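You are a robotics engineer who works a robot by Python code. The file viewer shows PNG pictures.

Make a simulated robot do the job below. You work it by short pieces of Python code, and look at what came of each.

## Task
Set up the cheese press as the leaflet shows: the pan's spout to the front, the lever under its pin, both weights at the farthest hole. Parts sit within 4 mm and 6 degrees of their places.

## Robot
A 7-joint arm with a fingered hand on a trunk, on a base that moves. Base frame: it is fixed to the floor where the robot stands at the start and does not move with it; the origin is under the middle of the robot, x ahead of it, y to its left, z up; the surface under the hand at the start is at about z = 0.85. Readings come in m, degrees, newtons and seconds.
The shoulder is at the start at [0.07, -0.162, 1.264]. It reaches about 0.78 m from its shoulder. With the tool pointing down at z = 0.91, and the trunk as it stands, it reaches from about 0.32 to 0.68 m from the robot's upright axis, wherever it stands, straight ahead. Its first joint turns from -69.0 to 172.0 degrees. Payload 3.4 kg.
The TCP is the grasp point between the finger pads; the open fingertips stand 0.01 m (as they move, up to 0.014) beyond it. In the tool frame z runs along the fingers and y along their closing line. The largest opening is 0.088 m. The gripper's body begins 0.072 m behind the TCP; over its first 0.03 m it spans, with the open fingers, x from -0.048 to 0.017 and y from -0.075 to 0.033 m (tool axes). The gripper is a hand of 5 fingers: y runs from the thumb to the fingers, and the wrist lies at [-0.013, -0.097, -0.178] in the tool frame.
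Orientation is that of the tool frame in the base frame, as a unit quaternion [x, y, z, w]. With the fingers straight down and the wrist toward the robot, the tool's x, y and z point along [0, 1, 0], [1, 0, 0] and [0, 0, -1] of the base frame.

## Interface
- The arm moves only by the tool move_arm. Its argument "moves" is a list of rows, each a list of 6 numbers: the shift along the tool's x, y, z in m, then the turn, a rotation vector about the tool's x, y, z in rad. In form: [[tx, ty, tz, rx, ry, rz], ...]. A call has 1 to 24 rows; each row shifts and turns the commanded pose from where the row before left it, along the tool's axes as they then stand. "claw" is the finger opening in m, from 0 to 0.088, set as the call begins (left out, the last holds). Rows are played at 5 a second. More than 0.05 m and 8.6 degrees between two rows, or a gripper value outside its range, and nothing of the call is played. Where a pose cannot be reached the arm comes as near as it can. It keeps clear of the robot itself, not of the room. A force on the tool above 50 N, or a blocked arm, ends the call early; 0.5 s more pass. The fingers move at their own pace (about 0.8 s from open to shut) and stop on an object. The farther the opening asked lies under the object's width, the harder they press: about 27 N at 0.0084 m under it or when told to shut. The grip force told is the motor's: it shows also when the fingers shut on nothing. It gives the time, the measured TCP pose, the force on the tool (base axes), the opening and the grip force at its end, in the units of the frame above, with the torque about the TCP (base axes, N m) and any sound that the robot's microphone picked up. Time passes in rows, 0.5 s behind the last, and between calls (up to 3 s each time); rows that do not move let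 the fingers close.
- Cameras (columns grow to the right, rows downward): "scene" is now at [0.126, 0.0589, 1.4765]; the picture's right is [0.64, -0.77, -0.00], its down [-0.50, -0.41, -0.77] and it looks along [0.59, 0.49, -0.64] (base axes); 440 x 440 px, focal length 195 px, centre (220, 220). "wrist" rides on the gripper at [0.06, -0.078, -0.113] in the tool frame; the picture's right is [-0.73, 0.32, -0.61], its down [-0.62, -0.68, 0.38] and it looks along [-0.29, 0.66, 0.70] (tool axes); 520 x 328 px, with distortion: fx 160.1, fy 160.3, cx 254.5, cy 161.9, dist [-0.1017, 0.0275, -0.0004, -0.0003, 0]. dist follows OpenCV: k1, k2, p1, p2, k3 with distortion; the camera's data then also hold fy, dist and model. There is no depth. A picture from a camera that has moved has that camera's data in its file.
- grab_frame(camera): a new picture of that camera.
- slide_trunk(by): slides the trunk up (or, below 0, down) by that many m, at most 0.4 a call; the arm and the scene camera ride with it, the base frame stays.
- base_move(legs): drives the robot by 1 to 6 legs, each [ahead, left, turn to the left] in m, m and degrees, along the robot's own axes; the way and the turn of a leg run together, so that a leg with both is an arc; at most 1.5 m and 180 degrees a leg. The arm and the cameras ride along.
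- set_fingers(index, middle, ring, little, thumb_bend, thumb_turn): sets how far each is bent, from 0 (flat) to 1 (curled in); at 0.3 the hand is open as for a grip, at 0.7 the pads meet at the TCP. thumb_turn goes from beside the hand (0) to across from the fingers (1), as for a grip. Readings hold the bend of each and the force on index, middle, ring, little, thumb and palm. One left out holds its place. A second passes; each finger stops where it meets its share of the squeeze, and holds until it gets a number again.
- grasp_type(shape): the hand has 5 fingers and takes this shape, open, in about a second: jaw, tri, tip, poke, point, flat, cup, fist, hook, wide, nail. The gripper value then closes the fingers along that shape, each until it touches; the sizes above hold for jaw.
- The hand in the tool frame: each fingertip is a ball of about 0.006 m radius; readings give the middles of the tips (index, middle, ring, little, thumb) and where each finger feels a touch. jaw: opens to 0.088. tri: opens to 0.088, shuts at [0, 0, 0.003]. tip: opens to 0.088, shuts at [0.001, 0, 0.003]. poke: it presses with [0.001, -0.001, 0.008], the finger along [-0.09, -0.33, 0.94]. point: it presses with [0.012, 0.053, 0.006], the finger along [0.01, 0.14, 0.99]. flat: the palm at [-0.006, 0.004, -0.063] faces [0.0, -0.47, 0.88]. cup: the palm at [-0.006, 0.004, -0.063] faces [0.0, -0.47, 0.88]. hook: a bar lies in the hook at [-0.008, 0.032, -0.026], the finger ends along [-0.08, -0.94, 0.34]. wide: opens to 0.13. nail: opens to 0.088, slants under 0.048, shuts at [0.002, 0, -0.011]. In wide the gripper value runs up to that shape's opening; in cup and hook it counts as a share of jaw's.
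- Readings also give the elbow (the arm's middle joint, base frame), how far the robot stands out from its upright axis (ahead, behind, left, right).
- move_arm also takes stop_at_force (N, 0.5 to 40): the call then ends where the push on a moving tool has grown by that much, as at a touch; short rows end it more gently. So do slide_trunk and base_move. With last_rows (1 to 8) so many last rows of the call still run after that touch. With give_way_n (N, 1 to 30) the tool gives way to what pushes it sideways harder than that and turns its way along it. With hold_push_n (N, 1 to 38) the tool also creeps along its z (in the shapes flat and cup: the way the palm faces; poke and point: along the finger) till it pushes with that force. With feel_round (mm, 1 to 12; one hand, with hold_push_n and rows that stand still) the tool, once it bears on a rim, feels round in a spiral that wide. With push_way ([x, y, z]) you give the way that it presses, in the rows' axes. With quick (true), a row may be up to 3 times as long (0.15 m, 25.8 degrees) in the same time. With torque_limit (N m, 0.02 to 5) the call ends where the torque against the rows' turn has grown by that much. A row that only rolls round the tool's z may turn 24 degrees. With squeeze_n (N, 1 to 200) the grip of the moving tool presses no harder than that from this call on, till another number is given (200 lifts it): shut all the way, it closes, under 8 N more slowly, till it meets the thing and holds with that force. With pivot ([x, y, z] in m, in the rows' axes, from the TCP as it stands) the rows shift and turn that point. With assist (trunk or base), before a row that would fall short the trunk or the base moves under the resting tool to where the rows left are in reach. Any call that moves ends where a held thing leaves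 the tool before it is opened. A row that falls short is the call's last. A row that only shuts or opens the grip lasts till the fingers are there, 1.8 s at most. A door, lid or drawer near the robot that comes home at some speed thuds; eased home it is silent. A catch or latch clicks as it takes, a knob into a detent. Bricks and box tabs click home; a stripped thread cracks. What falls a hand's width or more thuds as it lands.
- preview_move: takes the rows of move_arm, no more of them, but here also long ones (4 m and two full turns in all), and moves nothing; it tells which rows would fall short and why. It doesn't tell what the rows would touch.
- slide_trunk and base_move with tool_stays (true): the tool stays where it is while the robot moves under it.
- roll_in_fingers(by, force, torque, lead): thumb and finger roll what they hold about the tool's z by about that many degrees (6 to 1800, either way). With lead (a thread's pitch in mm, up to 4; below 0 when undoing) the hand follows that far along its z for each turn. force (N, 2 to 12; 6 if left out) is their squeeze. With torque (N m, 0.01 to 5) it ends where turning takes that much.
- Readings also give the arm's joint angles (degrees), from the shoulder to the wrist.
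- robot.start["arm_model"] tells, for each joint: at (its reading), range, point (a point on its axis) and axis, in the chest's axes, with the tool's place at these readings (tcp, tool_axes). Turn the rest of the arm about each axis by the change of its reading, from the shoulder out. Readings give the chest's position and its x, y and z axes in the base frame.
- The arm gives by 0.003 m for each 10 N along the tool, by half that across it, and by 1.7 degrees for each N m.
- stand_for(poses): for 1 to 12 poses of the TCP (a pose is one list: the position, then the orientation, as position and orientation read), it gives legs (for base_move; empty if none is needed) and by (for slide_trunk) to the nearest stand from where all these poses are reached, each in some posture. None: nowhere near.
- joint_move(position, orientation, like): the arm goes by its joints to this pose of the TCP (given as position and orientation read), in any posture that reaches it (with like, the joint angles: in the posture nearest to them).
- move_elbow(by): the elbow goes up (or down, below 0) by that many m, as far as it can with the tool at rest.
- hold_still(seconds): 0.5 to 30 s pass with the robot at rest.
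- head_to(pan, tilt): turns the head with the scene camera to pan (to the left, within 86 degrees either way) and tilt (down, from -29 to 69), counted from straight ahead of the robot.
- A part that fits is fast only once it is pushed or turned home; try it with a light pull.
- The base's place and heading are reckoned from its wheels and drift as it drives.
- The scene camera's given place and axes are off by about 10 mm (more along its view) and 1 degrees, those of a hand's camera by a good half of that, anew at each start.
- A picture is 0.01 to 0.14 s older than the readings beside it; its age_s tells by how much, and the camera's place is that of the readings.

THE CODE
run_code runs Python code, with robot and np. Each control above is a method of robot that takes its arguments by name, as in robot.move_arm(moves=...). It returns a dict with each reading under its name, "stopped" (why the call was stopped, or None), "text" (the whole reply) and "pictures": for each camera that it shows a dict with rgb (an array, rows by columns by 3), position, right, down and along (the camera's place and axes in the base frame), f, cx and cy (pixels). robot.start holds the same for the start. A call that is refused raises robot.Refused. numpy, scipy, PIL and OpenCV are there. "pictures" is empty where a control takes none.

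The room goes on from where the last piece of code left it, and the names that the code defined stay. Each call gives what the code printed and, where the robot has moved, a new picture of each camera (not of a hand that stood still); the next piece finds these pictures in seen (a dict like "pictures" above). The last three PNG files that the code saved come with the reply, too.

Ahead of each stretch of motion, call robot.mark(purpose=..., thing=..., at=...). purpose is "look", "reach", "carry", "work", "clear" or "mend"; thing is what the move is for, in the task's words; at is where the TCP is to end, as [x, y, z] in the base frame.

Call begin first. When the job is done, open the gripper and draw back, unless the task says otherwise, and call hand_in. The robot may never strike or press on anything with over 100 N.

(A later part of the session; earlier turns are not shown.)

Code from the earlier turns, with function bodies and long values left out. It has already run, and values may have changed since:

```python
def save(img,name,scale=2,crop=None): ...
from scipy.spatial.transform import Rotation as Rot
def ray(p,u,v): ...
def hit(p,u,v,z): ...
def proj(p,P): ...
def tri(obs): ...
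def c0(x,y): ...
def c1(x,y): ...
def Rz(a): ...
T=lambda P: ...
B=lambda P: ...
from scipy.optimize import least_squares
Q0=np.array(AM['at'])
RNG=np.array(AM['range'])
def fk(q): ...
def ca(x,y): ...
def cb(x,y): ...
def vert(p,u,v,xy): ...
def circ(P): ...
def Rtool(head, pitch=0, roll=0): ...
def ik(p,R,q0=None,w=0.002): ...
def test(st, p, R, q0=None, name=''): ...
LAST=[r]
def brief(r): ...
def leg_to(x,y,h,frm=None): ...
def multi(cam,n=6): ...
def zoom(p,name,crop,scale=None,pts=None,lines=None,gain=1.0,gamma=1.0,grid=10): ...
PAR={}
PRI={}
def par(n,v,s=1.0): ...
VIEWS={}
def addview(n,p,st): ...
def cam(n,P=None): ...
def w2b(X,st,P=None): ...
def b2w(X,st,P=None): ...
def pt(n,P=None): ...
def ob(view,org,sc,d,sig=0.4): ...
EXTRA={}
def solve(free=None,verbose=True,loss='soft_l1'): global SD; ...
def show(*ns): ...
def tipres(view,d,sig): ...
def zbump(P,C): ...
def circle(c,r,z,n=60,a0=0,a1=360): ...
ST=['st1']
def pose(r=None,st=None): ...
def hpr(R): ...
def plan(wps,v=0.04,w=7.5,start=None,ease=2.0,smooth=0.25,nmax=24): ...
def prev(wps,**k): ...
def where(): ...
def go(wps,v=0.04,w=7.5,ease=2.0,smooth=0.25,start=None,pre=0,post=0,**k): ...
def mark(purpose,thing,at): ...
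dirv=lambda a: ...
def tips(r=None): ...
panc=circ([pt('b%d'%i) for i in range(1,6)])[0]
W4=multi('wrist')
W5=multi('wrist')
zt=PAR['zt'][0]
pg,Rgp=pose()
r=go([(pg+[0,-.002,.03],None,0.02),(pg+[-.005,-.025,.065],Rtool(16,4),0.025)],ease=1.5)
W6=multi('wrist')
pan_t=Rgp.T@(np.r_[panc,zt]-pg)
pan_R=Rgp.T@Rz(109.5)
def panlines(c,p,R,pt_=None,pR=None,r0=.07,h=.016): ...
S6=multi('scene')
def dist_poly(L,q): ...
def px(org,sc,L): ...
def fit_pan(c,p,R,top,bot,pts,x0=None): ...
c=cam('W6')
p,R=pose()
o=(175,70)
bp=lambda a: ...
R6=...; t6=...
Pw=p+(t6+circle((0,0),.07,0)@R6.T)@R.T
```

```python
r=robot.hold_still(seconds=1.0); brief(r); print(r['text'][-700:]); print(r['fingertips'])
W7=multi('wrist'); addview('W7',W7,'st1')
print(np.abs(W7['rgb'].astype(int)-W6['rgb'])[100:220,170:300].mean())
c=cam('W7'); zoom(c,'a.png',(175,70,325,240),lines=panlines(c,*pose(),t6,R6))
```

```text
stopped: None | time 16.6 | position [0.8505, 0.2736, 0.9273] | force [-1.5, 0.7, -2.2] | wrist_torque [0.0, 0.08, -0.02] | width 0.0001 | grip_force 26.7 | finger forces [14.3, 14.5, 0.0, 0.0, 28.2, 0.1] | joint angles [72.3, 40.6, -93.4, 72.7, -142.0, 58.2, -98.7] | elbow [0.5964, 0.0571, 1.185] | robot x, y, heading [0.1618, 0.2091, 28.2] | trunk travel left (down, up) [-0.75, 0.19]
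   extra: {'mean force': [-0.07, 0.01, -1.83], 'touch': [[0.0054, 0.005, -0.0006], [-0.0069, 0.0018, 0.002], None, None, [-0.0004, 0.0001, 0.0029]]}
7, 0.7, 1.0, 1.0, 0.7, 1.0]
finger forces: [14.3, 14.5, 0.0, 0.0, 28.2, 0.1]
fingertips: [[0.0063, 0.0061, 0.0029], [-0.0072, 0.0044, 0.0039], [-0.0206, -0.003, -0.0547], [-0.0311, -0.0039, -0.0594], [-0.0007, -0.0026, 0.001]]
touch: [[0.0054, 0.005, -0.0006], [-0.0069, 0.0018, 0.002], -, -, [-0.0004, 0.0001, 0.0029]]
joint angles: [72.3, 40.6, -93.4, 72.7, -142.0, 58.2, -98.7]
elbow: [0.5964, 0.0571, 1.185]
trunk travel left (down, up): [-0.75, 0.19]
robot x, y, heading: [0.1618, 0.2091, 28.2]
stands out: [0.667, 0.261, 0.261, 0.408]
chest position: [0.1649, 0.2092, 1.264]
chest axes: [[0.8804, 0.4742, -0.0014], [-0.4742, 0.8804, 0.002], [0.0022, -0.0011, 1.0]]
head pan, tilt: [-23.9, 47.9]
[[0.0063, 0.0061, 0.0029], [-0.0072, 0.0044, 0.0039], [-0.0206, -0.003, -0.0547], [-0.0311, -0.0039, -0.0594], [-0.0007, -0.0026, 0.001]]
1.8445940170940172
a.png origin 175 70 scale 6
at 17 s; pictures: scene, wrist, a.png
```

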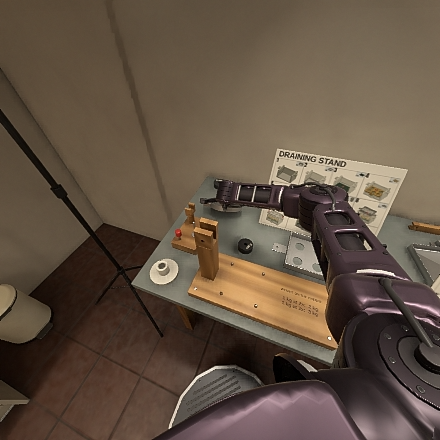

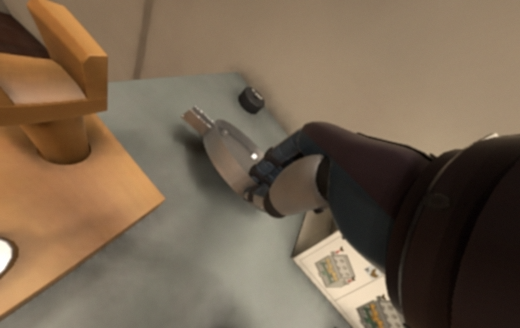

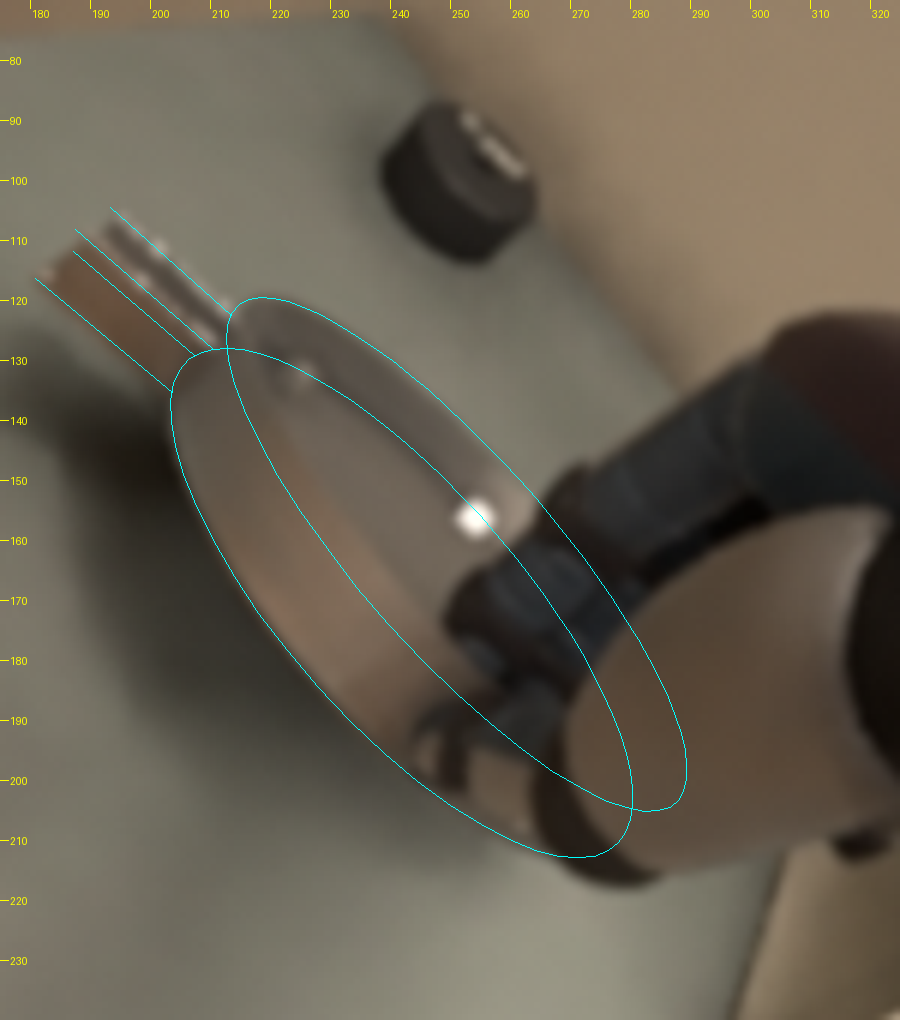

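```python
p,R=pose()
r=go([(p+[-.015,-.02,.015],Rtool(20,16),0.012)],w=4,ease=1.5,post=2)
print(r['fingertips'])
W8=multi('wrist'); addview('W8',W8,'st1')
c=cam('W8'); zoom(c,'a.png',(165,80,315,250),lines=panlines(c,*pose(),t6,R6))
```

```text
stopped: None | time 18.1 | position [0.8314, 0.2587, 0.9435] | force [0.3, -0.4, -2.6] | wrist_torque [0.0, 0.14, -0.01] | width 0.0001 | grip_force 27.2 | finger forces [14.4, 14.6, 0.0, 0.0, 28.6, 0.1] | joint angles [69.7, 48.9, -94.6, 90.0, -161.8, 61.0, -86.3] | elbow [0.5838, 0.0137, 1.1854] | robot x, y, heading [0.1618, 0.2091, 28.2] | trunk travel left (down, up) [-0.75, 0.19]
   extra: {'mean force': [0.26, -0.01, -1.44], 'touch': [[0.0066, 0.0052, -0.0003], [-0.0078, 0.0025, 0.0015], None, None, [0.0, 0.0003, 0.0029]], "joints allow a turn about the tool's z of": [100.0, -60.0]}
  at [0.2407 0.1325 0.9435] head/pitch/roll [20.2 15.9  0.1]
[[0.0063, 0.0061, 0.0029], [-0.0072, 0.0044, 0.0039], [-0.0206, -0.003, -0.0547], [-0.0311, -0.0039, -0.0594], [-0.0007, -0.0026, 0.001]]
a.png origin 165 80 scale 6
at 18 s; pictures: scene, wrist, a.png
```

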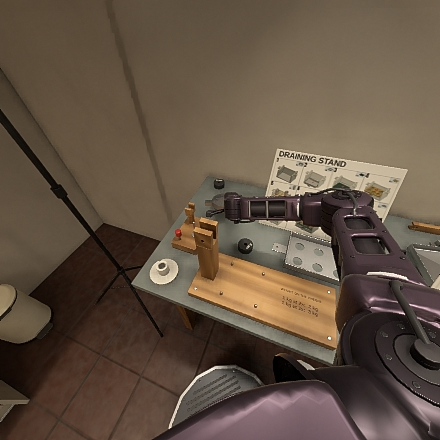

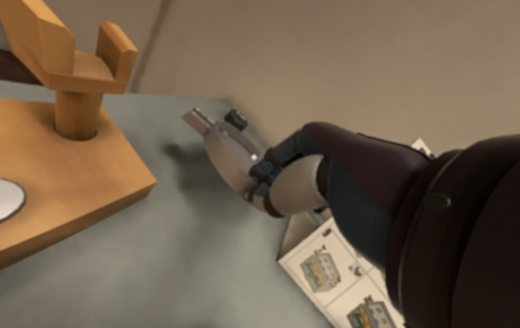

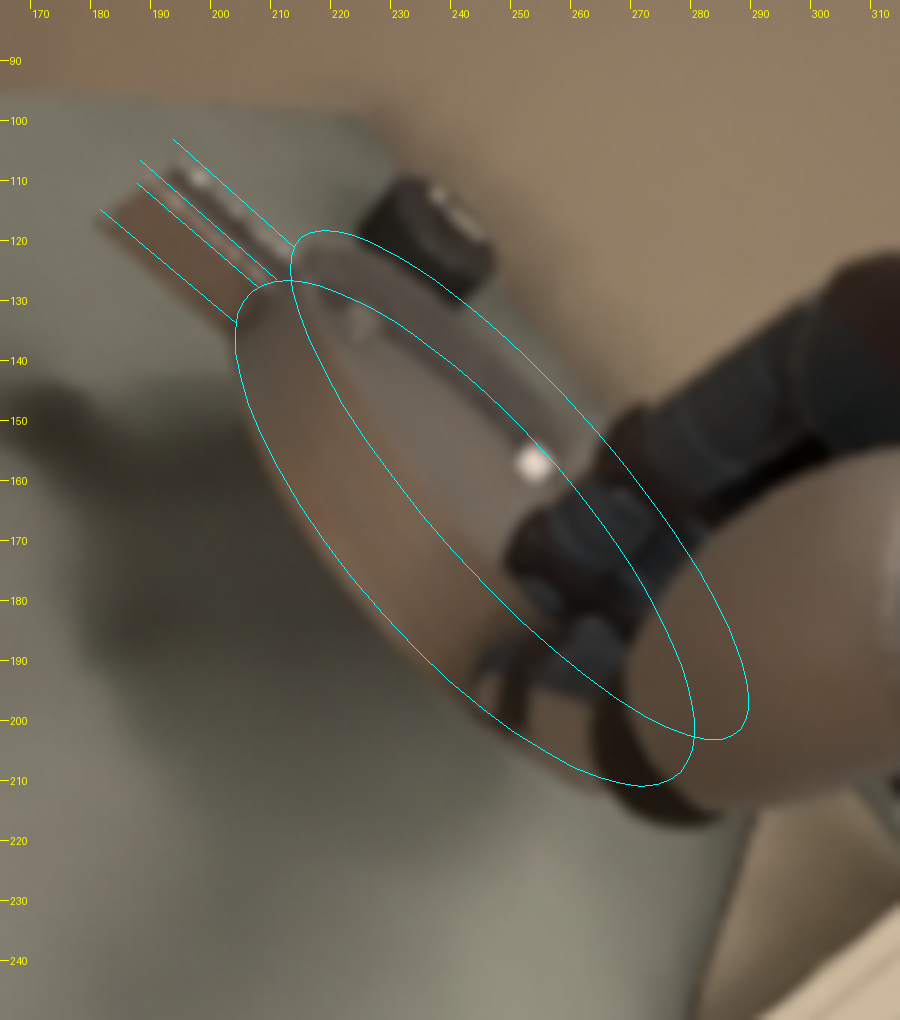

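```python
def tcam_nom():
    os_=[];Rs=[]
    for n,(p,st) in VIEWS.items():
        if 'dist' in p and 'r_position' in p:
            Rt=Rot.from_quat(p['r_orientation']).as_matrix(); os_.append(Rt.T@(p['position']-np.array(p['r_position']))); Rs.append(Rt.T@np.c_[p['right'],p['down'],p['along']])
    print(np.array(os_)); m=Rot.from_matrix(Rs).mean(); print(np.degrees((Rot.from_matrix(Rs)*m.inv()).as_rotvec()).round(2))
    return np.median(os_,0),m.as_matrix()
CO,CR=tcam_nom(); print(CO,CR)
print(W8['position'],W8['r_position'])
def tcam(p,P=None):
    c=(PAR if P is None else P)['cw']; q=dict(p); Rc=CR@Rot.from_rotvec(c[3:]).as_matrix()
    q.update(position=CO+CR@c[:3],right=Rc[:,0],down=Rc[:,1],along=Rc[:,2]); return q
o=(165,80); I3=np.eye(3); Z3=np.zeros(3)
t8,R8=fit_pan(tcam(W8),Z3,I3,px(o,6,[(330,243),(400,275),(470,320),(540,378),(590,440)]),px(o,6,[(228,385),(255,460),(310,555),(380,637),(460,710),(560,778)]),[(bp(-36),px(o,6,(360,322))),(bp(-108),px(o,6,(532,464))),((.1,-.0115,.012),px(o,6,(183,160))),((.1,.0115,0),px(o,6,(91,222)))])
Rpl=Rz(180)@R8.T; ppl=np.array([0,0,PAR['zb'][0]])-Rpl@t8; print('level place',ppl,hpr(Rpl))
for pit in(29,20,10):
    Rp=Rtool(79,pit)
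    prev([((0.17,0.04,.955),Rtool(40,16)),((0.06,-0.06,.955),Rtool(65,pit)),((-.012,-.068,.93),Rp),((-.012,-.068,.89),Rp)])
```

```text
[[ 0.0606 -0.0787 -0.112 ]
 [ 0.0594 -0.078  -0.1137]
 [ 0.0587 -0.0766 -0.1128]
 [ 0.0586 -0.0772 -0.113 ]
 [ 0.0594 -0.0774 -0.1128]
 [ 0.0605 -0.0772 -0.1129]
 [ 0.0596 -0.0772 -0.1136]
 [ 0.0595 -0.0793 -0.113 ]]
[[-0.13 -0.13  0.02]
 [-0.08  0.04 -0.11]
 [ 0.12  0.01 -0.06]
 [-0.01  0.11 -0.03]
 [ 0.05  0.04  0.04]
 [-0.12 -0.05  0.11]
 [ 0.11  0.01 -0.05]
 [ 0.05 -0.03  0.09]]
[ 0.0595 -0.0773 -0.1129] [[-0.7257 -0.6239 -0.2899]
 [ 0.3234 -0.6812  0.6567]
 [-0.6072  0.3829  0.6962]]
[0.7198 0.3093 1.0306] [0.8314, 0.2587, 0.9435]
[0.003  0.0016 0.0038] [25.2338  1.488   4.131 ] [ 1.   0.5  1.3  0.5 -0.   0.6  1.2  0.2  0.6  0.5  0.7  0.1 -0.5 -0.7  0.7  0.4  1.9 -1.2 -2.2 -1.1  0.5  0.1]
level place [-0.0092 -0.0725  0.8904] [86.8 29.  -3. ]
12 rows: would fall short: row 3, 4, 5, 6, 7, 8, 9, 10, 11, 12 (row 3: joint 5 at its end (1 is at the shoulder); short by 0.037 m and 6.0 degrees; another posture of the arm reaches the last pose; with assist the robot looks for a place from which the rows are in reach)
fingertips at the last pose, as now bent (base frame): [[0.529, 0.144, 0.89], [0.54, 0.137, 0.888], [0.536, 0.1, 0.936], [0.544, 0.093, 0.94], [0.53, 0.134, 0.887]]
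12 rows: would fall short: row 3, 4, 5, 6, 7 (row 3: joint 5 at its end (1 is at the shoulder); short by 0.037 m and 6.0 degrees; another posture of the arm reaches the last pose; with assist the robot looks for a place from which the rows are in reach)
fingertips at the last pose, as now bent (base frame): [[0.529, 0.144, 0.888], [0.54, 0.137, 0.887], [0.54, 0.107, 0.94], [0.548, 0.1, 0.944], [0.53, 0.133, 0.887]]
12 rows: would fall short: row 3, 4 (row 3: joint 5 at its end (1 is at the shoulder); short by 0.037 m and 6.0 degrees; another posture of the arm reaches the last pose; with assist the robot looks for a place from which the rows are in reach)
fingertips at the last pose, as now bent (base frame): [[0.529, 0.144, 0.887], [0.54, 0.137, 0.886], [0.544, 0.115, 0.943], [0.552, 0.109, 0.948], [0.53, 0.133, 0.888]]
at 18 s; pictures: scene, wrist
```

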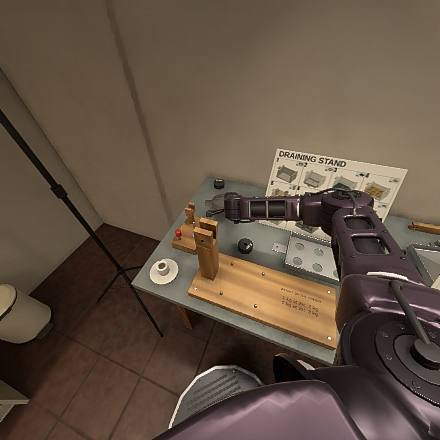

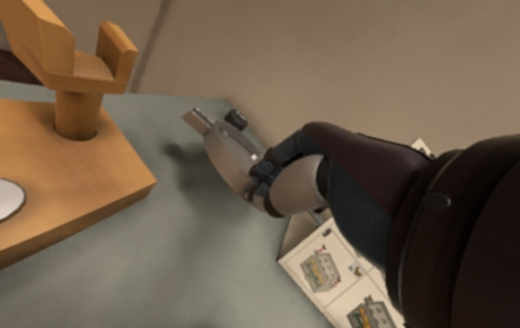

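```python
for n in VIEWS:
    PRI['v_'+n]=(np.zeros(6),np.array([.0006]*3+[.0015]*3))
def addview(n,p,st):
    VIEWS[n]=(p,st); par('v_'+n,np.zeros(6),[.0006]*3+[.0015]*3)
def prev(wps,**k):
    rows,_=plan(wps,**k); r=robot.preview_move(moves=rows); print(len(rows),'rows:',r['text'].split('\n')[0][:330]); return r
def chest(r=None,st=None):
    r=LAST[0] if r is None else r; st=st or ST[0]
    o=b2w(r['chest position'],st); h=r['robot x, y, heading'][2]-np.degrees(PAR[st][2]); return (o[0],o[1],h,o[2])
print(chest())
def simpath(wps,st=None,q=None,start=None,every=1,**k):
    _,ps=plan(wps,start=start,**k); st=chest() if st is None else st; q=LAST[0]['joint angles'] if q is None else q
    Rc=Rz(st[2]); o=np.array([st[0],st[1],st[3]])
    for i,(p,R) in enumerate(ps):
        q,e,ea,pts=ik(Rc.T@(p-o),Rc.T@R,q,w=0.01)
        if i%every==0 or i==len(ps)-1: print(i+1,np.round(q),'err %.4f %.1f'%(e,ea),'elbow',np.round(Rc@pts[3]+o,2),'wrist',np.round(Rc@pts[5]+o,2))
    return q
Rp=Rtool(86,29,-3)
for name,w in dict(a=[((0.20,0.07,.955),Rtool(55,14)),((0.07,-0.07,.955),Rtool(80,16)),((-.009,-.075,.93),Rp),((-.009,-.073,.89),Rp)],
                   b=[((0.20,0.07,.955),Rtool(55,14)),((0.07,-0.07,.96),Rtool(82,10)),((-.009,-.075,.95),Rtool(86,15,-3)),((-.009,-.073,.89),Rtool(86,15,-3))]).items():
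    print(name); prev(w); simpath(w,every=2)
```

```text
(np.float64(-0.3876774062575978), np.float64(-0.09549862013451495), np.float64(43.881526526706615), np.float64(1.264))
a
15 rows: would fall short: row 13, 14, 15 (row 13: joint 3, 7 at its end (1 is at the shoulder); short by 0.02 m and 3.0 degrees; another posture of the arm reaches the last pose; with assist the robot looks for a place from which the rows are in reach)
1 [  73.   50. -100.   90. -161.   57.  -85.] err 0.0000 0.0 elbow [ 0.07 -0.17  1.2 ] wrist [0.11 0.06 1.09]
3 [  71.   58.  -98.   97. -162.   46.  -95.] err 0.0000 0.0 elbow [ 0.07 -0.22  1.2 ] wrist [0.12 0.02 1.09]
5 [  63.   67.  -88.  100. -154.   33. -115.] err 0.0000 0.0 elbow [ 0.06 -0.27  1.2 ] wrist [ 0.13 -0.03  1.1 ]
7 [  57.   77.  -85.  108. -146.   21. -132.] err 0.0000 0.0 elbow [ 0.04 -0.32  1.21] wrist [ 0.11 -0.09  1.1 ]
9 [  50.   88.  -85.  116. -142.    8. -143.] err 0.0000 0.0 elbow [ 0.01 -0.36  1.24] wrist [ 0.08 -0.16  1.1 ]
11 [  58.   97. -104.  122. -137.   -6. -159.] err 0.0000 0.1 elbow [-0.02 -0.4   1.27] wrist [ 0.05 -0.21  1.09]
13 [  90.   99. -147.  121. -139.  -19. -172.] err 0.0032 3.9 elbow [-0.04 -0.41  1.24] wrist [ 0.01 -0.24  1.04]
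15 [ -56.   71.   -0.  117. -149.  -18. -172.] err 0.0001 0.0 elbow [-0.07 -0.42  1.19] wrist [-0.02 -0.24  1.  ]
b
15 rows: would fall short: row 10, 13, 14, 15 (row 10: joint 7 at its end (1 is at the shoulder); short by 0.016 m and 2.0 degrees; another posture of the arm reaches the last pose; with assist the robot looks for a place from which the rows are in reach)
1 [  73.   50. -100.   90. -161.   57.  -85.] err 0.0000 0.0 elbow [ 0.07 -0.17  1.2 ] wrist [0.11 0.06 1.09]
3 [  71.   58.  -97.   97. -162.   46.  -95.] err 0.0000 0.0 elbow [ 0.07 -0.22  1.2 ] wrist [0.12 0.02 1.1 ]
5 [  63.   67.  -88.  101. -153.   32. -117.] err 0.0000 0.0 elbow [ 0.06 -0.27  1.2 ] wrist [ 0.13 -0.04  1.1 ]
7 [  61.   78.  -90.  109. -141.   21. -136.] err 0.0000 0.0 elbow [ 0.04 -0.32  1.22] wrist [ 0.11 -0.09  1.11]
9 [  62.   89.  -96.  118. -117.   13. -168.] err 0.0000 0.1 elbow [ 0.01 -0.37  1.25] wrist [ 0.08 -0.15  1.11]
11 [  18.   99.  -64.  126. -139.   -0. -155.] err 0.0000 0.1 elbow [-0.01 -0.38  1.29] wrist [ 0.04 -0.2   1.11]
13 [  95.  102. -145.  131. -155.    4. -155.] err 0.0001 0.1 elbow [-0.05 -0.42  1.24] wrist [-0.01 -0.21  1.07]
15 [  92.   93. -147.  124. -164.    0. -143.] err 0.0066 7.3 elbow [-0.01 -0.39  1.24] wrist [ 0.01 -0.2   1.05]
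at 18 s; pictures: scene, wrist
```

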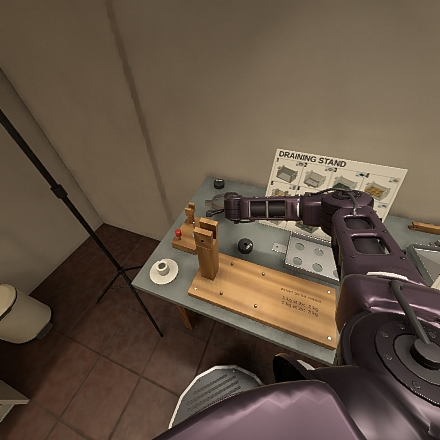

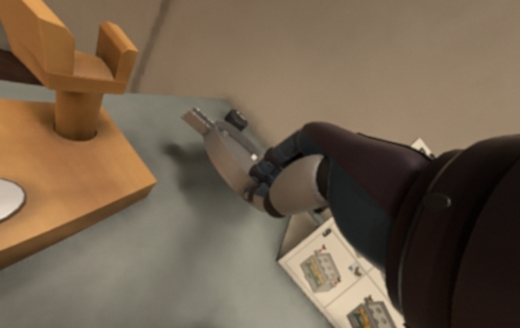

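```python
def margin(q): return np.min(np.minimum(np.array(q)-RNG[:,0],RNG[:,1]-np.array(q)))
def scan(stands,poses,q0=None,w=0.002):
    for st in stands:
        Rc=Rz(st[2]); o=np.array([st[0],st[1],st[3]]); q=Q0 if q0 is None else q0; s=str(st)
        for p,R in poses:
            q,e,ea,pts=ik(Rc.T@(np.array(p)-o),Rc.T@R,q,w=w)
            s+='\n    %s m%.0f e%.3f/%.0f el%s'%(np.round(q).astype(int),margin(q),e,ea,np.round(Rc@pts[3]+o,2))
        print(s)
Rp=Rtool(86,29,-3)
scan([(-.388,-.095,44,z) for z in(1.2,1.14,1.08)]+[(-.388,y,h,z) for y in(-.25,-.35) for h in(44,60) for z in(1.264,1.19,1.12)],[((-.009,-.073,.89),Rp)],q0=[70,80,-95,110,-140,20,-130])
```

```text
(-0.388, -0.095, 44, 1.2)
    [  94  108 -146  128 -149  -14 -166] m1 e0.000/0 el[-0.08 -0.43  1.17]
(-0.388, -0.095, 44, 1.14)
    [  69  112 -116  137 -148  -13 -159] m7 e0.000/0 el[-0.09 -0.44  1.16]
(-0.388, -0.095, 44, 1.08)
    [  50  119  -90  143 -145  -15 -152] m1 e0.000/0 el[-0.1  -0.43  1.16]
(-0.388, -0.25, 44, 1.264)
    [  -5   57  -35  118 -158   11 -163] m6 e0.000/0 el[-0.05 -0.49  1.08]
(-0.388, -0.25, 44, 1.19)
    [  -5   64  -28  131 -154   21 -158] m10 e0.000/0 el[-0.03 -0.5   1.04]
(-0.388, -0.25, 44, 1.12)
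    [   1   72  -24  140 -149   28 -150] m4 e0.000/0 el[-0.01 -0.51  1.01]
(-0.388, -0.25, 60, 1.264)
    [ -41   52    1  121 -158    6 -165] m6 e0.000/0 el[-0.06 -0.48  1.1 ]
(-0.388, -0.25, 60, 1.19)
    [ 105  103 -147  128 -127   -3 -172] m0 e0.010/11 el[ 0.02 -0.46  1.15]
(-0.388, -0.25, 60, 1.12)
    [ 114  117 -142  144 -152   19 -148] m0 e0.000/0 el[-0.02 -0.5   1.05]
(-0.388, -0.35, 44, 1.264)
    [  15   44  -48  109 -160   21 -161] m4 e0.000/0 el[-0.03 -0.5   1.04]
(-0.388, -0.35, 44, 1.19)
    [  22   49  -48  121 -157   32 -155] m7 e0.000/0 el[-0.   -0.51  1.  ]
(-0.388, -0.35, 44, 1.12)
    [  35   55  -52  129 -152   40 -147] m12 e0.000/0 el[ 0.03 -0.5   0.97]
(-0.388, -0.35, 60, 1.264)
    [ -14   47  -17  116 -160   19 -163] m4 e0.000/0 el[-0.04 -0.5   1.05]
(-0.388, -0.35, 60, 1.19)
    [ -13   54  -11  128 -157   30 -157] m7 e0.000/0 el[-0.01 -0.51  1.  ]
(-0.388, -0.35, 60, 1.12)
    [  -9   62   -6  137 -151   39 -149] m7 e0.000/0 el[ 0.02 -0.5   0.97]
at 18 s; pictures: none, as the robot has not moved
```

```python
def best(st,p,R,n=14,seed=0,extra=None):
    # posture of largest joint margin, in the present winding of the wrist
    Rc=Rz(st[2]); o=np.array([st[0],st[1],st[3]]); pl=Rc.T@(np.array(p)-o); Rl=Rc.T@R
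    rs=np.random.RandomState(seed); out=[]
    for q0 in ([70,60,-90,110,-140,30,-130],[20,50,-40,110,-150,20,-150],[90,40,-90,90,-110,60,-130]):
        def f(q):
            pp,RR,_=fk(q); m=np.minimum(q-RNG[:,0],RNG[:,1]-q)
            return np.r_[(pp-pl)*30,3*Rot.from_matrix(RR@Rl.T).as_rotvec(),0.03*np.exp(-m/12)]
        s=least_squares(f,np.array(q0,float),bounds=(RNG[:,0],RNG[:,1]),x_scale=50,max_nfev=60)
        pp,RR,pts=fk(s.x); out.append((s.cost,s.x,np.linalg.norm(pp-pl),Rc@pts[3]+o))
    c,q,e,el=min(out,key=lambda a:a[0]); return q,e,el
for st in [(-.388,-.095,44,1.264),(-.388,-.095,44,1.17),(-.388,-.2,44,1.264),(-.388,-.2,44,1.19),(-.45,-.25,44,1.264),(-.45,-.25,44,1.18),(-.49,-.25,44,1.18),(-.40,-.36,56,1.264),(-.40,-.36,56,1.18)]:
    for Rp_,z in((Rtool(86,29,-3),.89),(Rtool(84,12,-2),.89)):
        q,e,el=best(st,(-.009,-.073,z),Rp_); print(st,hpr(Rp_),np.round(q),'m %.0f e %.4f'%(margin(q),e),el.round(2))
```

```text
(-0.388, -0.095, 44, 1.264) [86. 29. -3.] [ -57.   69.    2.  117. -157.  -17. -165.] m 7 e 0.0000 [-0.08 -0.42  1.18]
(-0.388, -0.095, 44, 1.264) [84. 12. -2.] [  93.   93. -147.  126. -164.    4. -140.] m 0 e 0.0054 [-0.01 -0.38  1.24]
(-0.388, -0.095, 44, 1.17) [86. 29. -3.] [  82.  110. -131.  133. -151.  -13. -160.] m 11 e 0.0000 [-0.08 -0.44  1.16]
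(-0.388, -0.095, 44, 1.17) [84. 12. -2.] [  57.  105. -100.  141. -146.    9. -154.] m 3 e 0.0000 [-0.05 -0.42  1.2 ]
(-0.388, -0.2, 44, 1.264) [86. 29. -3.] [ -19.   63.  -25.  119. -156.    3. -164.] m 8 e 0.0000 [-0.06 -0.48  1.11]
(-0.388, -0.2, 44, 1.264) [84. 12. -2.] [  -1.   67.  -38.  126. -152.   29. -158.] m 12 e 0.0000 [-0.02 -0.45  1.13]
(-0.388, -0.2, 44, 1.19) [86. 29. -3.] [ -28.   69.  -10.  133. -152.   12. -160.] m 11 e 0.0000 [-0.05 -0.49  1.08]
(-0.388, -0.2, 44, 1.19) [84. 12. -2.] [   5.   77.  -36.  137. -146.   34. -151.] m 7 e 0.0000 [ 0.   -0.46  1.11]
(-0.45, -0.25, 44, 1.264) [86. 29. -3.] [  13.   64.  -51.  107. -151.    1. -159.] m 13 e 0.0000 [-0.07 -0.47  1.12]
(-0.45, -0.25, 44, 1.264) [84. 12. -2.] [  41.   67.  -77.  112. -146.   21. -152.] m 18 e 0.0000 [-0.03 -0.44  1.16]
(-0.45, -0.25, 44, 1.18) [86. 29. -3.] [  18.   73.  -48.  120. -147.    9. -154.] m 17 e 0.0000 [-0.05 -0.49  1.08]
(-0.45, -0.25, 44, 1.18) [84. 12. -2.] [  74.   73. -102.  123. -139.   25. -145.] m 21 e 0.0000 [-0.01 -0.45  1.14]
(-0.49, -0.25, 44, 1.18) [86. 29. -3.] [  46.   76.  -77.  112. -143.    0. -151.] m 21 e 0.0000 [-0.07 -0.47  1.11]
(-0.49, -0.25, 44, 1.18) [84. 12. -2.] [  94.   70. -124.  114. -130.   15. -150.] m 22 e 0.0000 [-0.04 -0.43  1.17]
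(-0.4, -0.36, 56, 1.264) [86. 29. -3.] [  -2.   48.  -27.  111. -157.   19. -164.] m 7 e 0.0000 [-0.04 -0.5   1.05]
(-0.4, -0.36, 56, 1.264) [84. 12. -2.] [  15.   53.  -42.  114. -152.   41. -154.] m 12 e 0.0000 [ 0.01 -0.46  1.08]
(-0.4, -0.36, 56, 1.18) [86. 29. -3.] [   0.   54.  -21.  125. -153.   32. -158.] m 11 e 0.0000 [-0.01 -0.51  0.99]
(-0.4, -0.36, 56, 1.18) [84. 12. -2.] [  30.   63.  -49.  125. -145.   49. -145.] m 19 e 0.0000 [ 0.04 -0.46  1.05]
at 18 s; pictures: none, as the robot has not moved
```

```python
def base_to(x,y,h,**k):
    t=w2b((x,y,0),ST[0]); lg=leg_to(t[0],t[1],h+np.degrees(PAR[ST[0]][2])); print('leg',np.round(lg,3))
    r=robot.base_move(legs=[lg],**k); brief(r); newst(); where(); return r
def newst():
    n='st%d'%(max(int(k[2:]) for k in PAR if k.startswith('st') and k[2:].isdigit())+1); par(n,PAR[ST[0]],[.02,.02,.03]); ST[0]=n
r=base_to(-0.49,-0.26,44)
print(chest())
Rp=Rtool(86,29,-3)
w=[((0.10,-0.055,.95),Rtool(52,18)),((0.03,-0.08,.945),Rtool(78,25)),((-.009,-.075,.925),Rp),((-.009,-.073,.89),Rp)]
prev(w); simpath(w,every=2)
```

```text
leg [-0.185 -0.049  0.118]
stopped: None | time 20.3 | position [0.6906, 0.1301, 0.9427] | force [0.6, -0.6, -1.7] | wrist_torque [-0.03, 0.15, 0.04] | width 0.0001 | grip_force 27.5 | finger forces [14.6, 15.0, 0.0, 0.1, 28.4, 0.0] | joint angles [69.7, 48.8, -94.6, 90.0, -161.7, 61.0, -86.4] | elbow [0.4488, -0.1153, 1.1798] | robot x, y, heading [0.0206, 0.0812, 28.1] | trunk travel left (down, up) [-0.75, 0.19]
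   extra: {'touch': [[0.0072, 0.005, -0.0011], [-0.0077, 0.0022, 0.0013], None, None, [0.0003, -0.0014, 0.0023]]}
  at [ 0.1399 -0.0293  0.9427] head/pitch/roll [20.3 15.8  0. ]
(np.float64(-0.48577311630597114), np.float64(-0.2577521614521252), np.float64(43.78152652670662), np.float64(1.2635))
12 rows: every row is in reach
1 [  73.   49. -100.   90. -161.   58.  -84.] err 0.0000 0.0 elbow [-0.02 -0.33  1.19] wrist [ 0.01 -0.1   1.09]
3 [  60.   56.  -83.   96. -164.   49. -101.] err 0.0001 0.2 elbow [-0.04 -0.38  1.17] wrist [ 0.01 -0.13  1.09]
5 [  49.   61.  -71.  100. -159.   35. -119.] err 0.0000 0.0 elbow [-0.05 -0.42  1.16] wrist [ 0.02 -0.17  1.09]
7 [  39.   66.  -63.  103. -149.   21. -137.] err 0.0000 0.0 elbow [-0.06 -0.45  1.16] wrist [ 0.01 -0.21  1.08]
9 [  41.   71.  -72.  105. -144.    4. -149.] err 0.0000 0.0 elbow [-0.06 -0.47  1.17] wrist [ 0.   -0.24  1.06]
11 [  31.   66.  -68.  101. -147.   -4. -156.] err 0.0000 0.0 elbow [-0.08 -0.46  1.14] wrist [-0.02 -0.24  1.01]
12 [  30.   65.  -68.   99. -148.   -5. -157.] err 0.0000 0.0 elbow [-0.08 -0.46  1.14] wrist [-0.02 -0.24  1.  ]
at 20 s; pictures: scene, wrist
```

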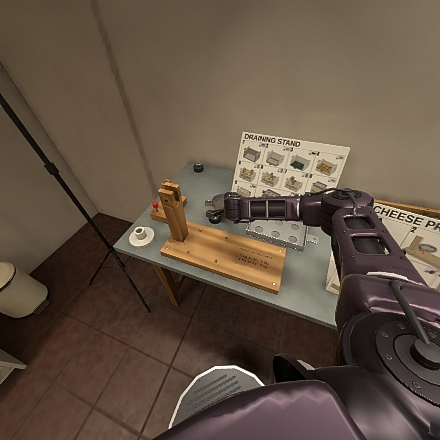

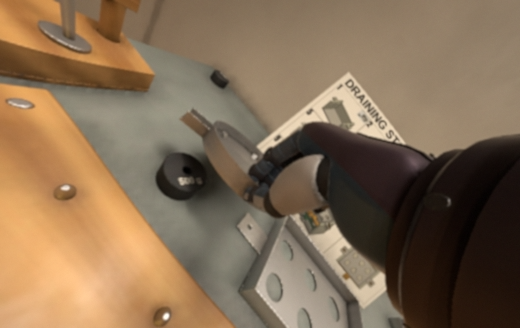

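```python
S9=multi('scene'); W9=multi('wrist'); addview('S9',S9,'st2'); addview('W9',W9,'st2')
print('pred studs',proj(cam('W9'),[pt(n) for n in('studBL','studBR','scrBL')]))
r=go([((0.10,-0.055,.95),Rtool(52,18)),((0.03,-0.08,.945),Rtool(78,25)),((-.009,-.075,.915),Rp)],w=6,v=0.03)
S10=multi('scene'); W10=multi('wrist'); addview('S10',S10,'st2'); addview('W10',W10,'st2')
zoom(cam('S9'),'a.png',(105,150,330,300))
zoom(cam('W9'),'b.png',(0,20,290,328))
zoom(cam('W10'),'c.png',(90,40,380,328))
```

```text
pred studs [[ 63.8058 196.1985]
 [162.5407 319.8247]
 [ 17.6499 108.3095]]
stopped: None | time 24.0 | position [0.5344, 0.1248, 0.9157] | force [-0.1, -0.3, -1.4] | wrist_torque [-0.11, 0.05, 0.0] | width 0.0001 | grip_force 26.8 | finger forces [13.7, 15.7, 0.1, 0.1, 29.0, 0.0] | joint angles [29.1, 68.5, -64.5, 104.8, -157.7, -1.5, -145.1] | elbow [0.3625, -0.2374, 1.1516] | robot x, y, heading [0.0206, 0.0811, 28.1] | trunk travel left (down, up) [-0.75, 0.19]
   extra: {'touch': [[0.0077, 0.0037, -0.0004], [-0.0081, 0.0014, 0.0024], None, None, [0.0004, -0.0014, 0.0028]], "joints allow a turn about the tool's z of": [50.0, -50.0]}
  at [-0.0091 -0.0767  0.9157] head/pitch/roll [85.9 29.  -3. ]
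a.png origin 105 150 scale 5
b.png origin 0 20 scale 3
c.png origin 90 40 scale 3
at 24 s; pictures: scene, wrist, a.png, b.png, c.png
```

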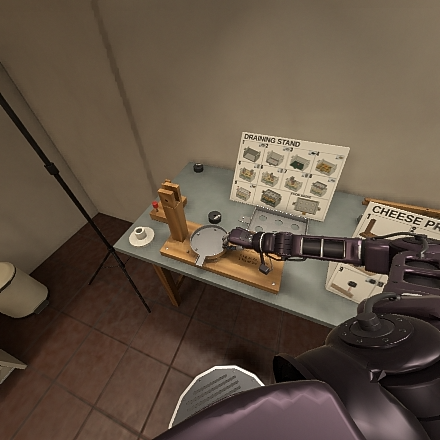

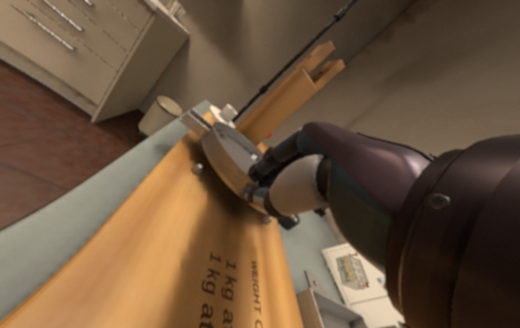

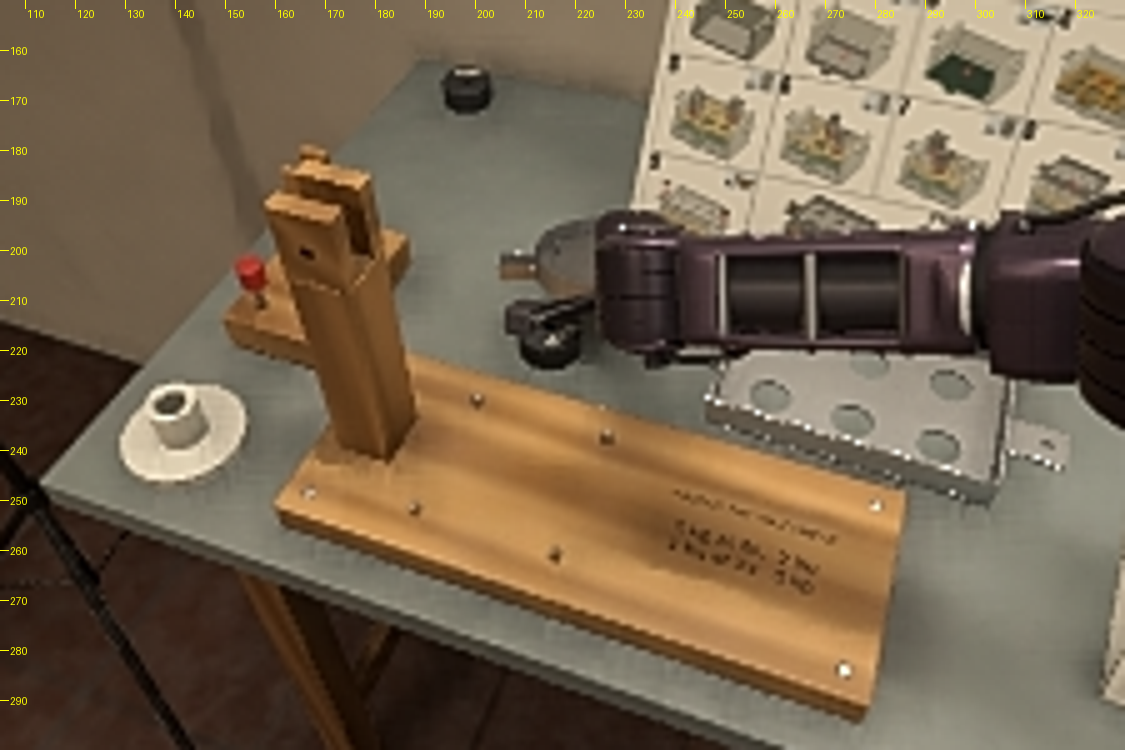

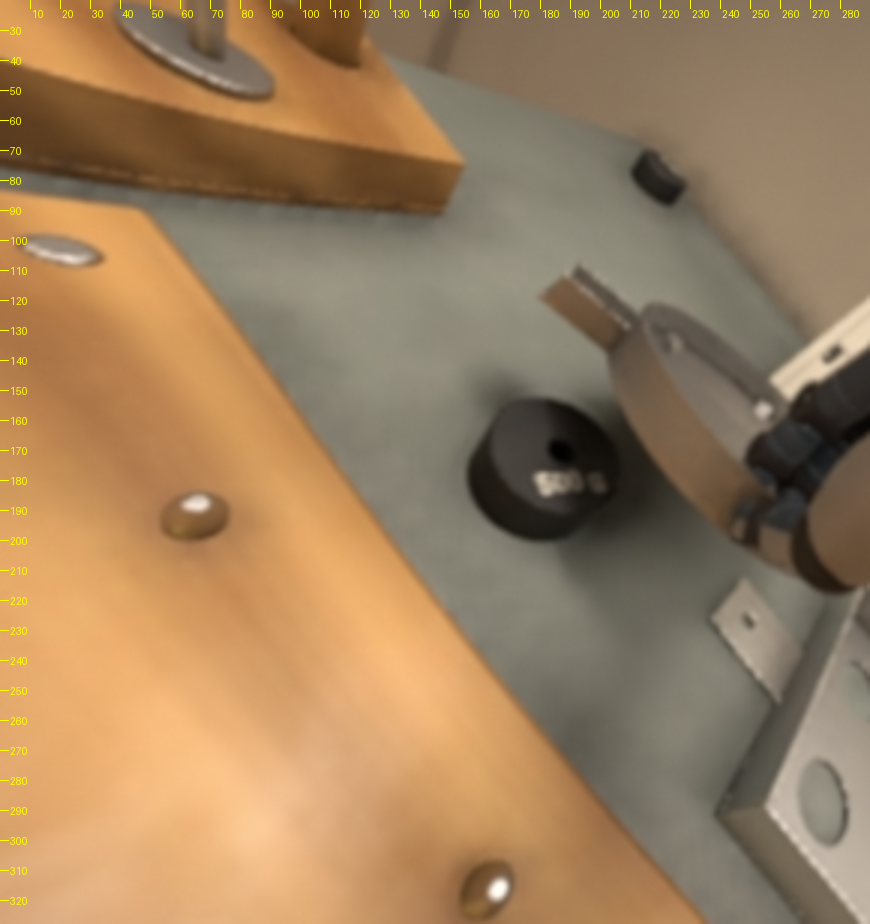

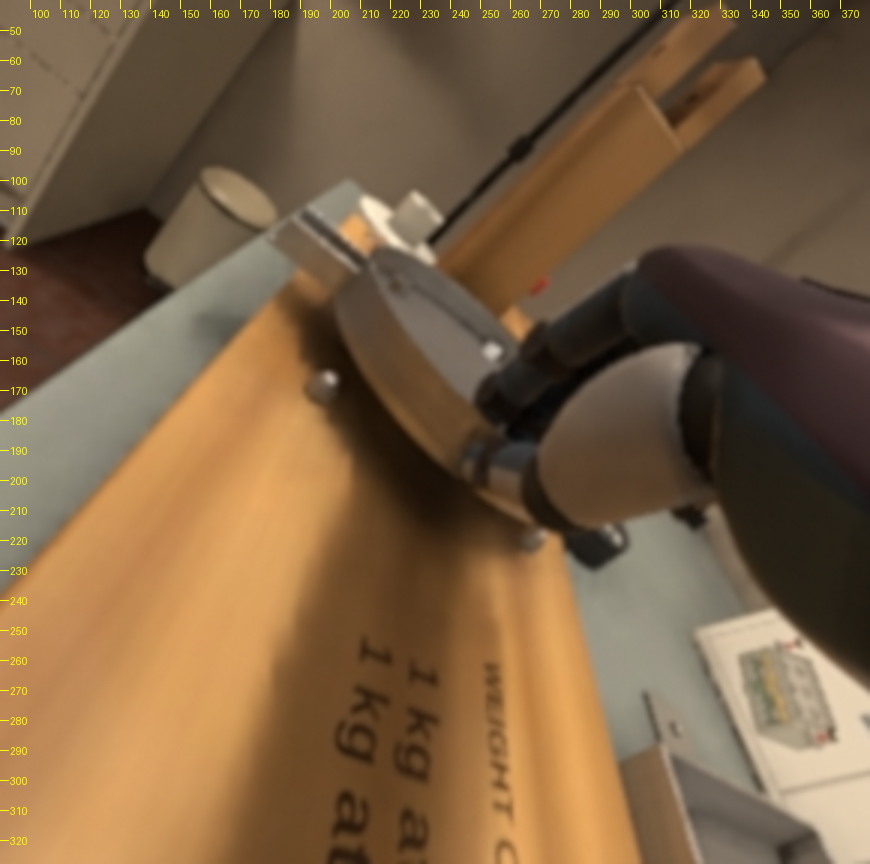

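```python
d9=dict(studFL=(415,509),studBL=(477,400),studBR=(607,438),studFR=(555,555),scrFL=(309,492),scrFR=(844,670),scrBR=(877,505),brdFL=(275,502),brdBR=(907,491),brdFR=(867,706),brbFR=(861,722),pbFR=(387,461),pbFL=(339,446),pbBR=(416,416),hole=(307,253),ptFL=(264,205),ptFR=(329,222),ptBR=(373,174),tabFL=(40,481,.6),hFL=(223,320),hBR=(409,238),pin=(250,264,.6),th3=(852,420),th1=(769,397),th5=(938,445),th6=(950,385),ear2=(1047,444),w2=(467,80,.8))
ob('S9',(105,150),5,d9,0.45)
ob('W9',(0,20),3,dict(scrBL=(60,251),studBL=(195,516),studBR=(487,890),brdBL=(143,209),hBR=(465,161),w1=(561,451),ear1=(749,621),th1=(823,802),dlBL=(768,381)),0.7)
ob('W10',(90,40),3,dict(studFR=(322,387),studBR=(533,540,1.2),tabFL=(350,178),dlBL=(696,631),ear1=(676,729),ptBR=(767,77),psFR=(618,84,1.5),psBR=(684,152)),0.7)
ob('S10',(105,150),5,{k:d9[k] for k in('scrFL','scrFR','brdFL','hole','tabFL','hFL','brbFR','ptFL')},0.45)
EXTRA['ztouch']=lambda P,C:[(P['zt'][0]-.8515)/.0015]
solve(); show('cs','cw','st2','zt','zb','stud','post','hole')
p,R=pose(); where()
c=cam('S10'); zoom(c,'a.png',(175,210,250,280),lines=panlines(c,p,R,t8,R8))
c=tcam(W10); zoom(c,'b.png',(165,90,315,240),lines=panlines(c,Z3,I3,t8,R8))
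```

```text
cost 139.4307605905083 n 625
S0 rms 0.29 []
S1 rms 0.20 []
S2 rms 0.32 [('ptFR', [-0.5, 1.0])]
W0 rms 0.21 []
W2 rms 0.43 []
W3 rms 0.14 []
S9 rms 0.26 []
W9 rms 4.42 [('dlBL', [-14.5, 11.9])]
W10 rms 1.55 [('psFR', [6.0, 0.6])]
S10 rms 0.18 []
cs [-0.0055  0.0033 -0.0147  0.0131 -0.0071  0.0002] +- [0.0012 0.0016 0.0016 0.002  0.0019 0.0019]
cw [ 0.001   0.0014  0.0027 -0.0013 -0.003  -0.0005] +- [0.0007 0.0007 0.001  0.0027 0.0024 0.0021]
st2 [ 0.5634  0.1976 -0.2773] +- [0.0009 0.0008 0.0028]
zt [0.8521] +- [0.0011]
zb [0.8789] +- [0.001]
stud [0.0538 0.004 ] +- [0.0002 0.0006]
post [0.0231 0.0907 0.1348 1.1137 1.0552 0.0108] +- [0.0003 0.0006 0.0006 0.0011 0.0015 0.0006]
hole [0.1144 1.0821] +- [0.001  0.0015]
  at [-0.008  -0.078   0.9157] head/pitch/roll [86.1 29.  -3. ]
a.png origin 175 210 scale 15
b.png origin 165 90 scale 7
at 24 s; pictures: a.png, b.png
```

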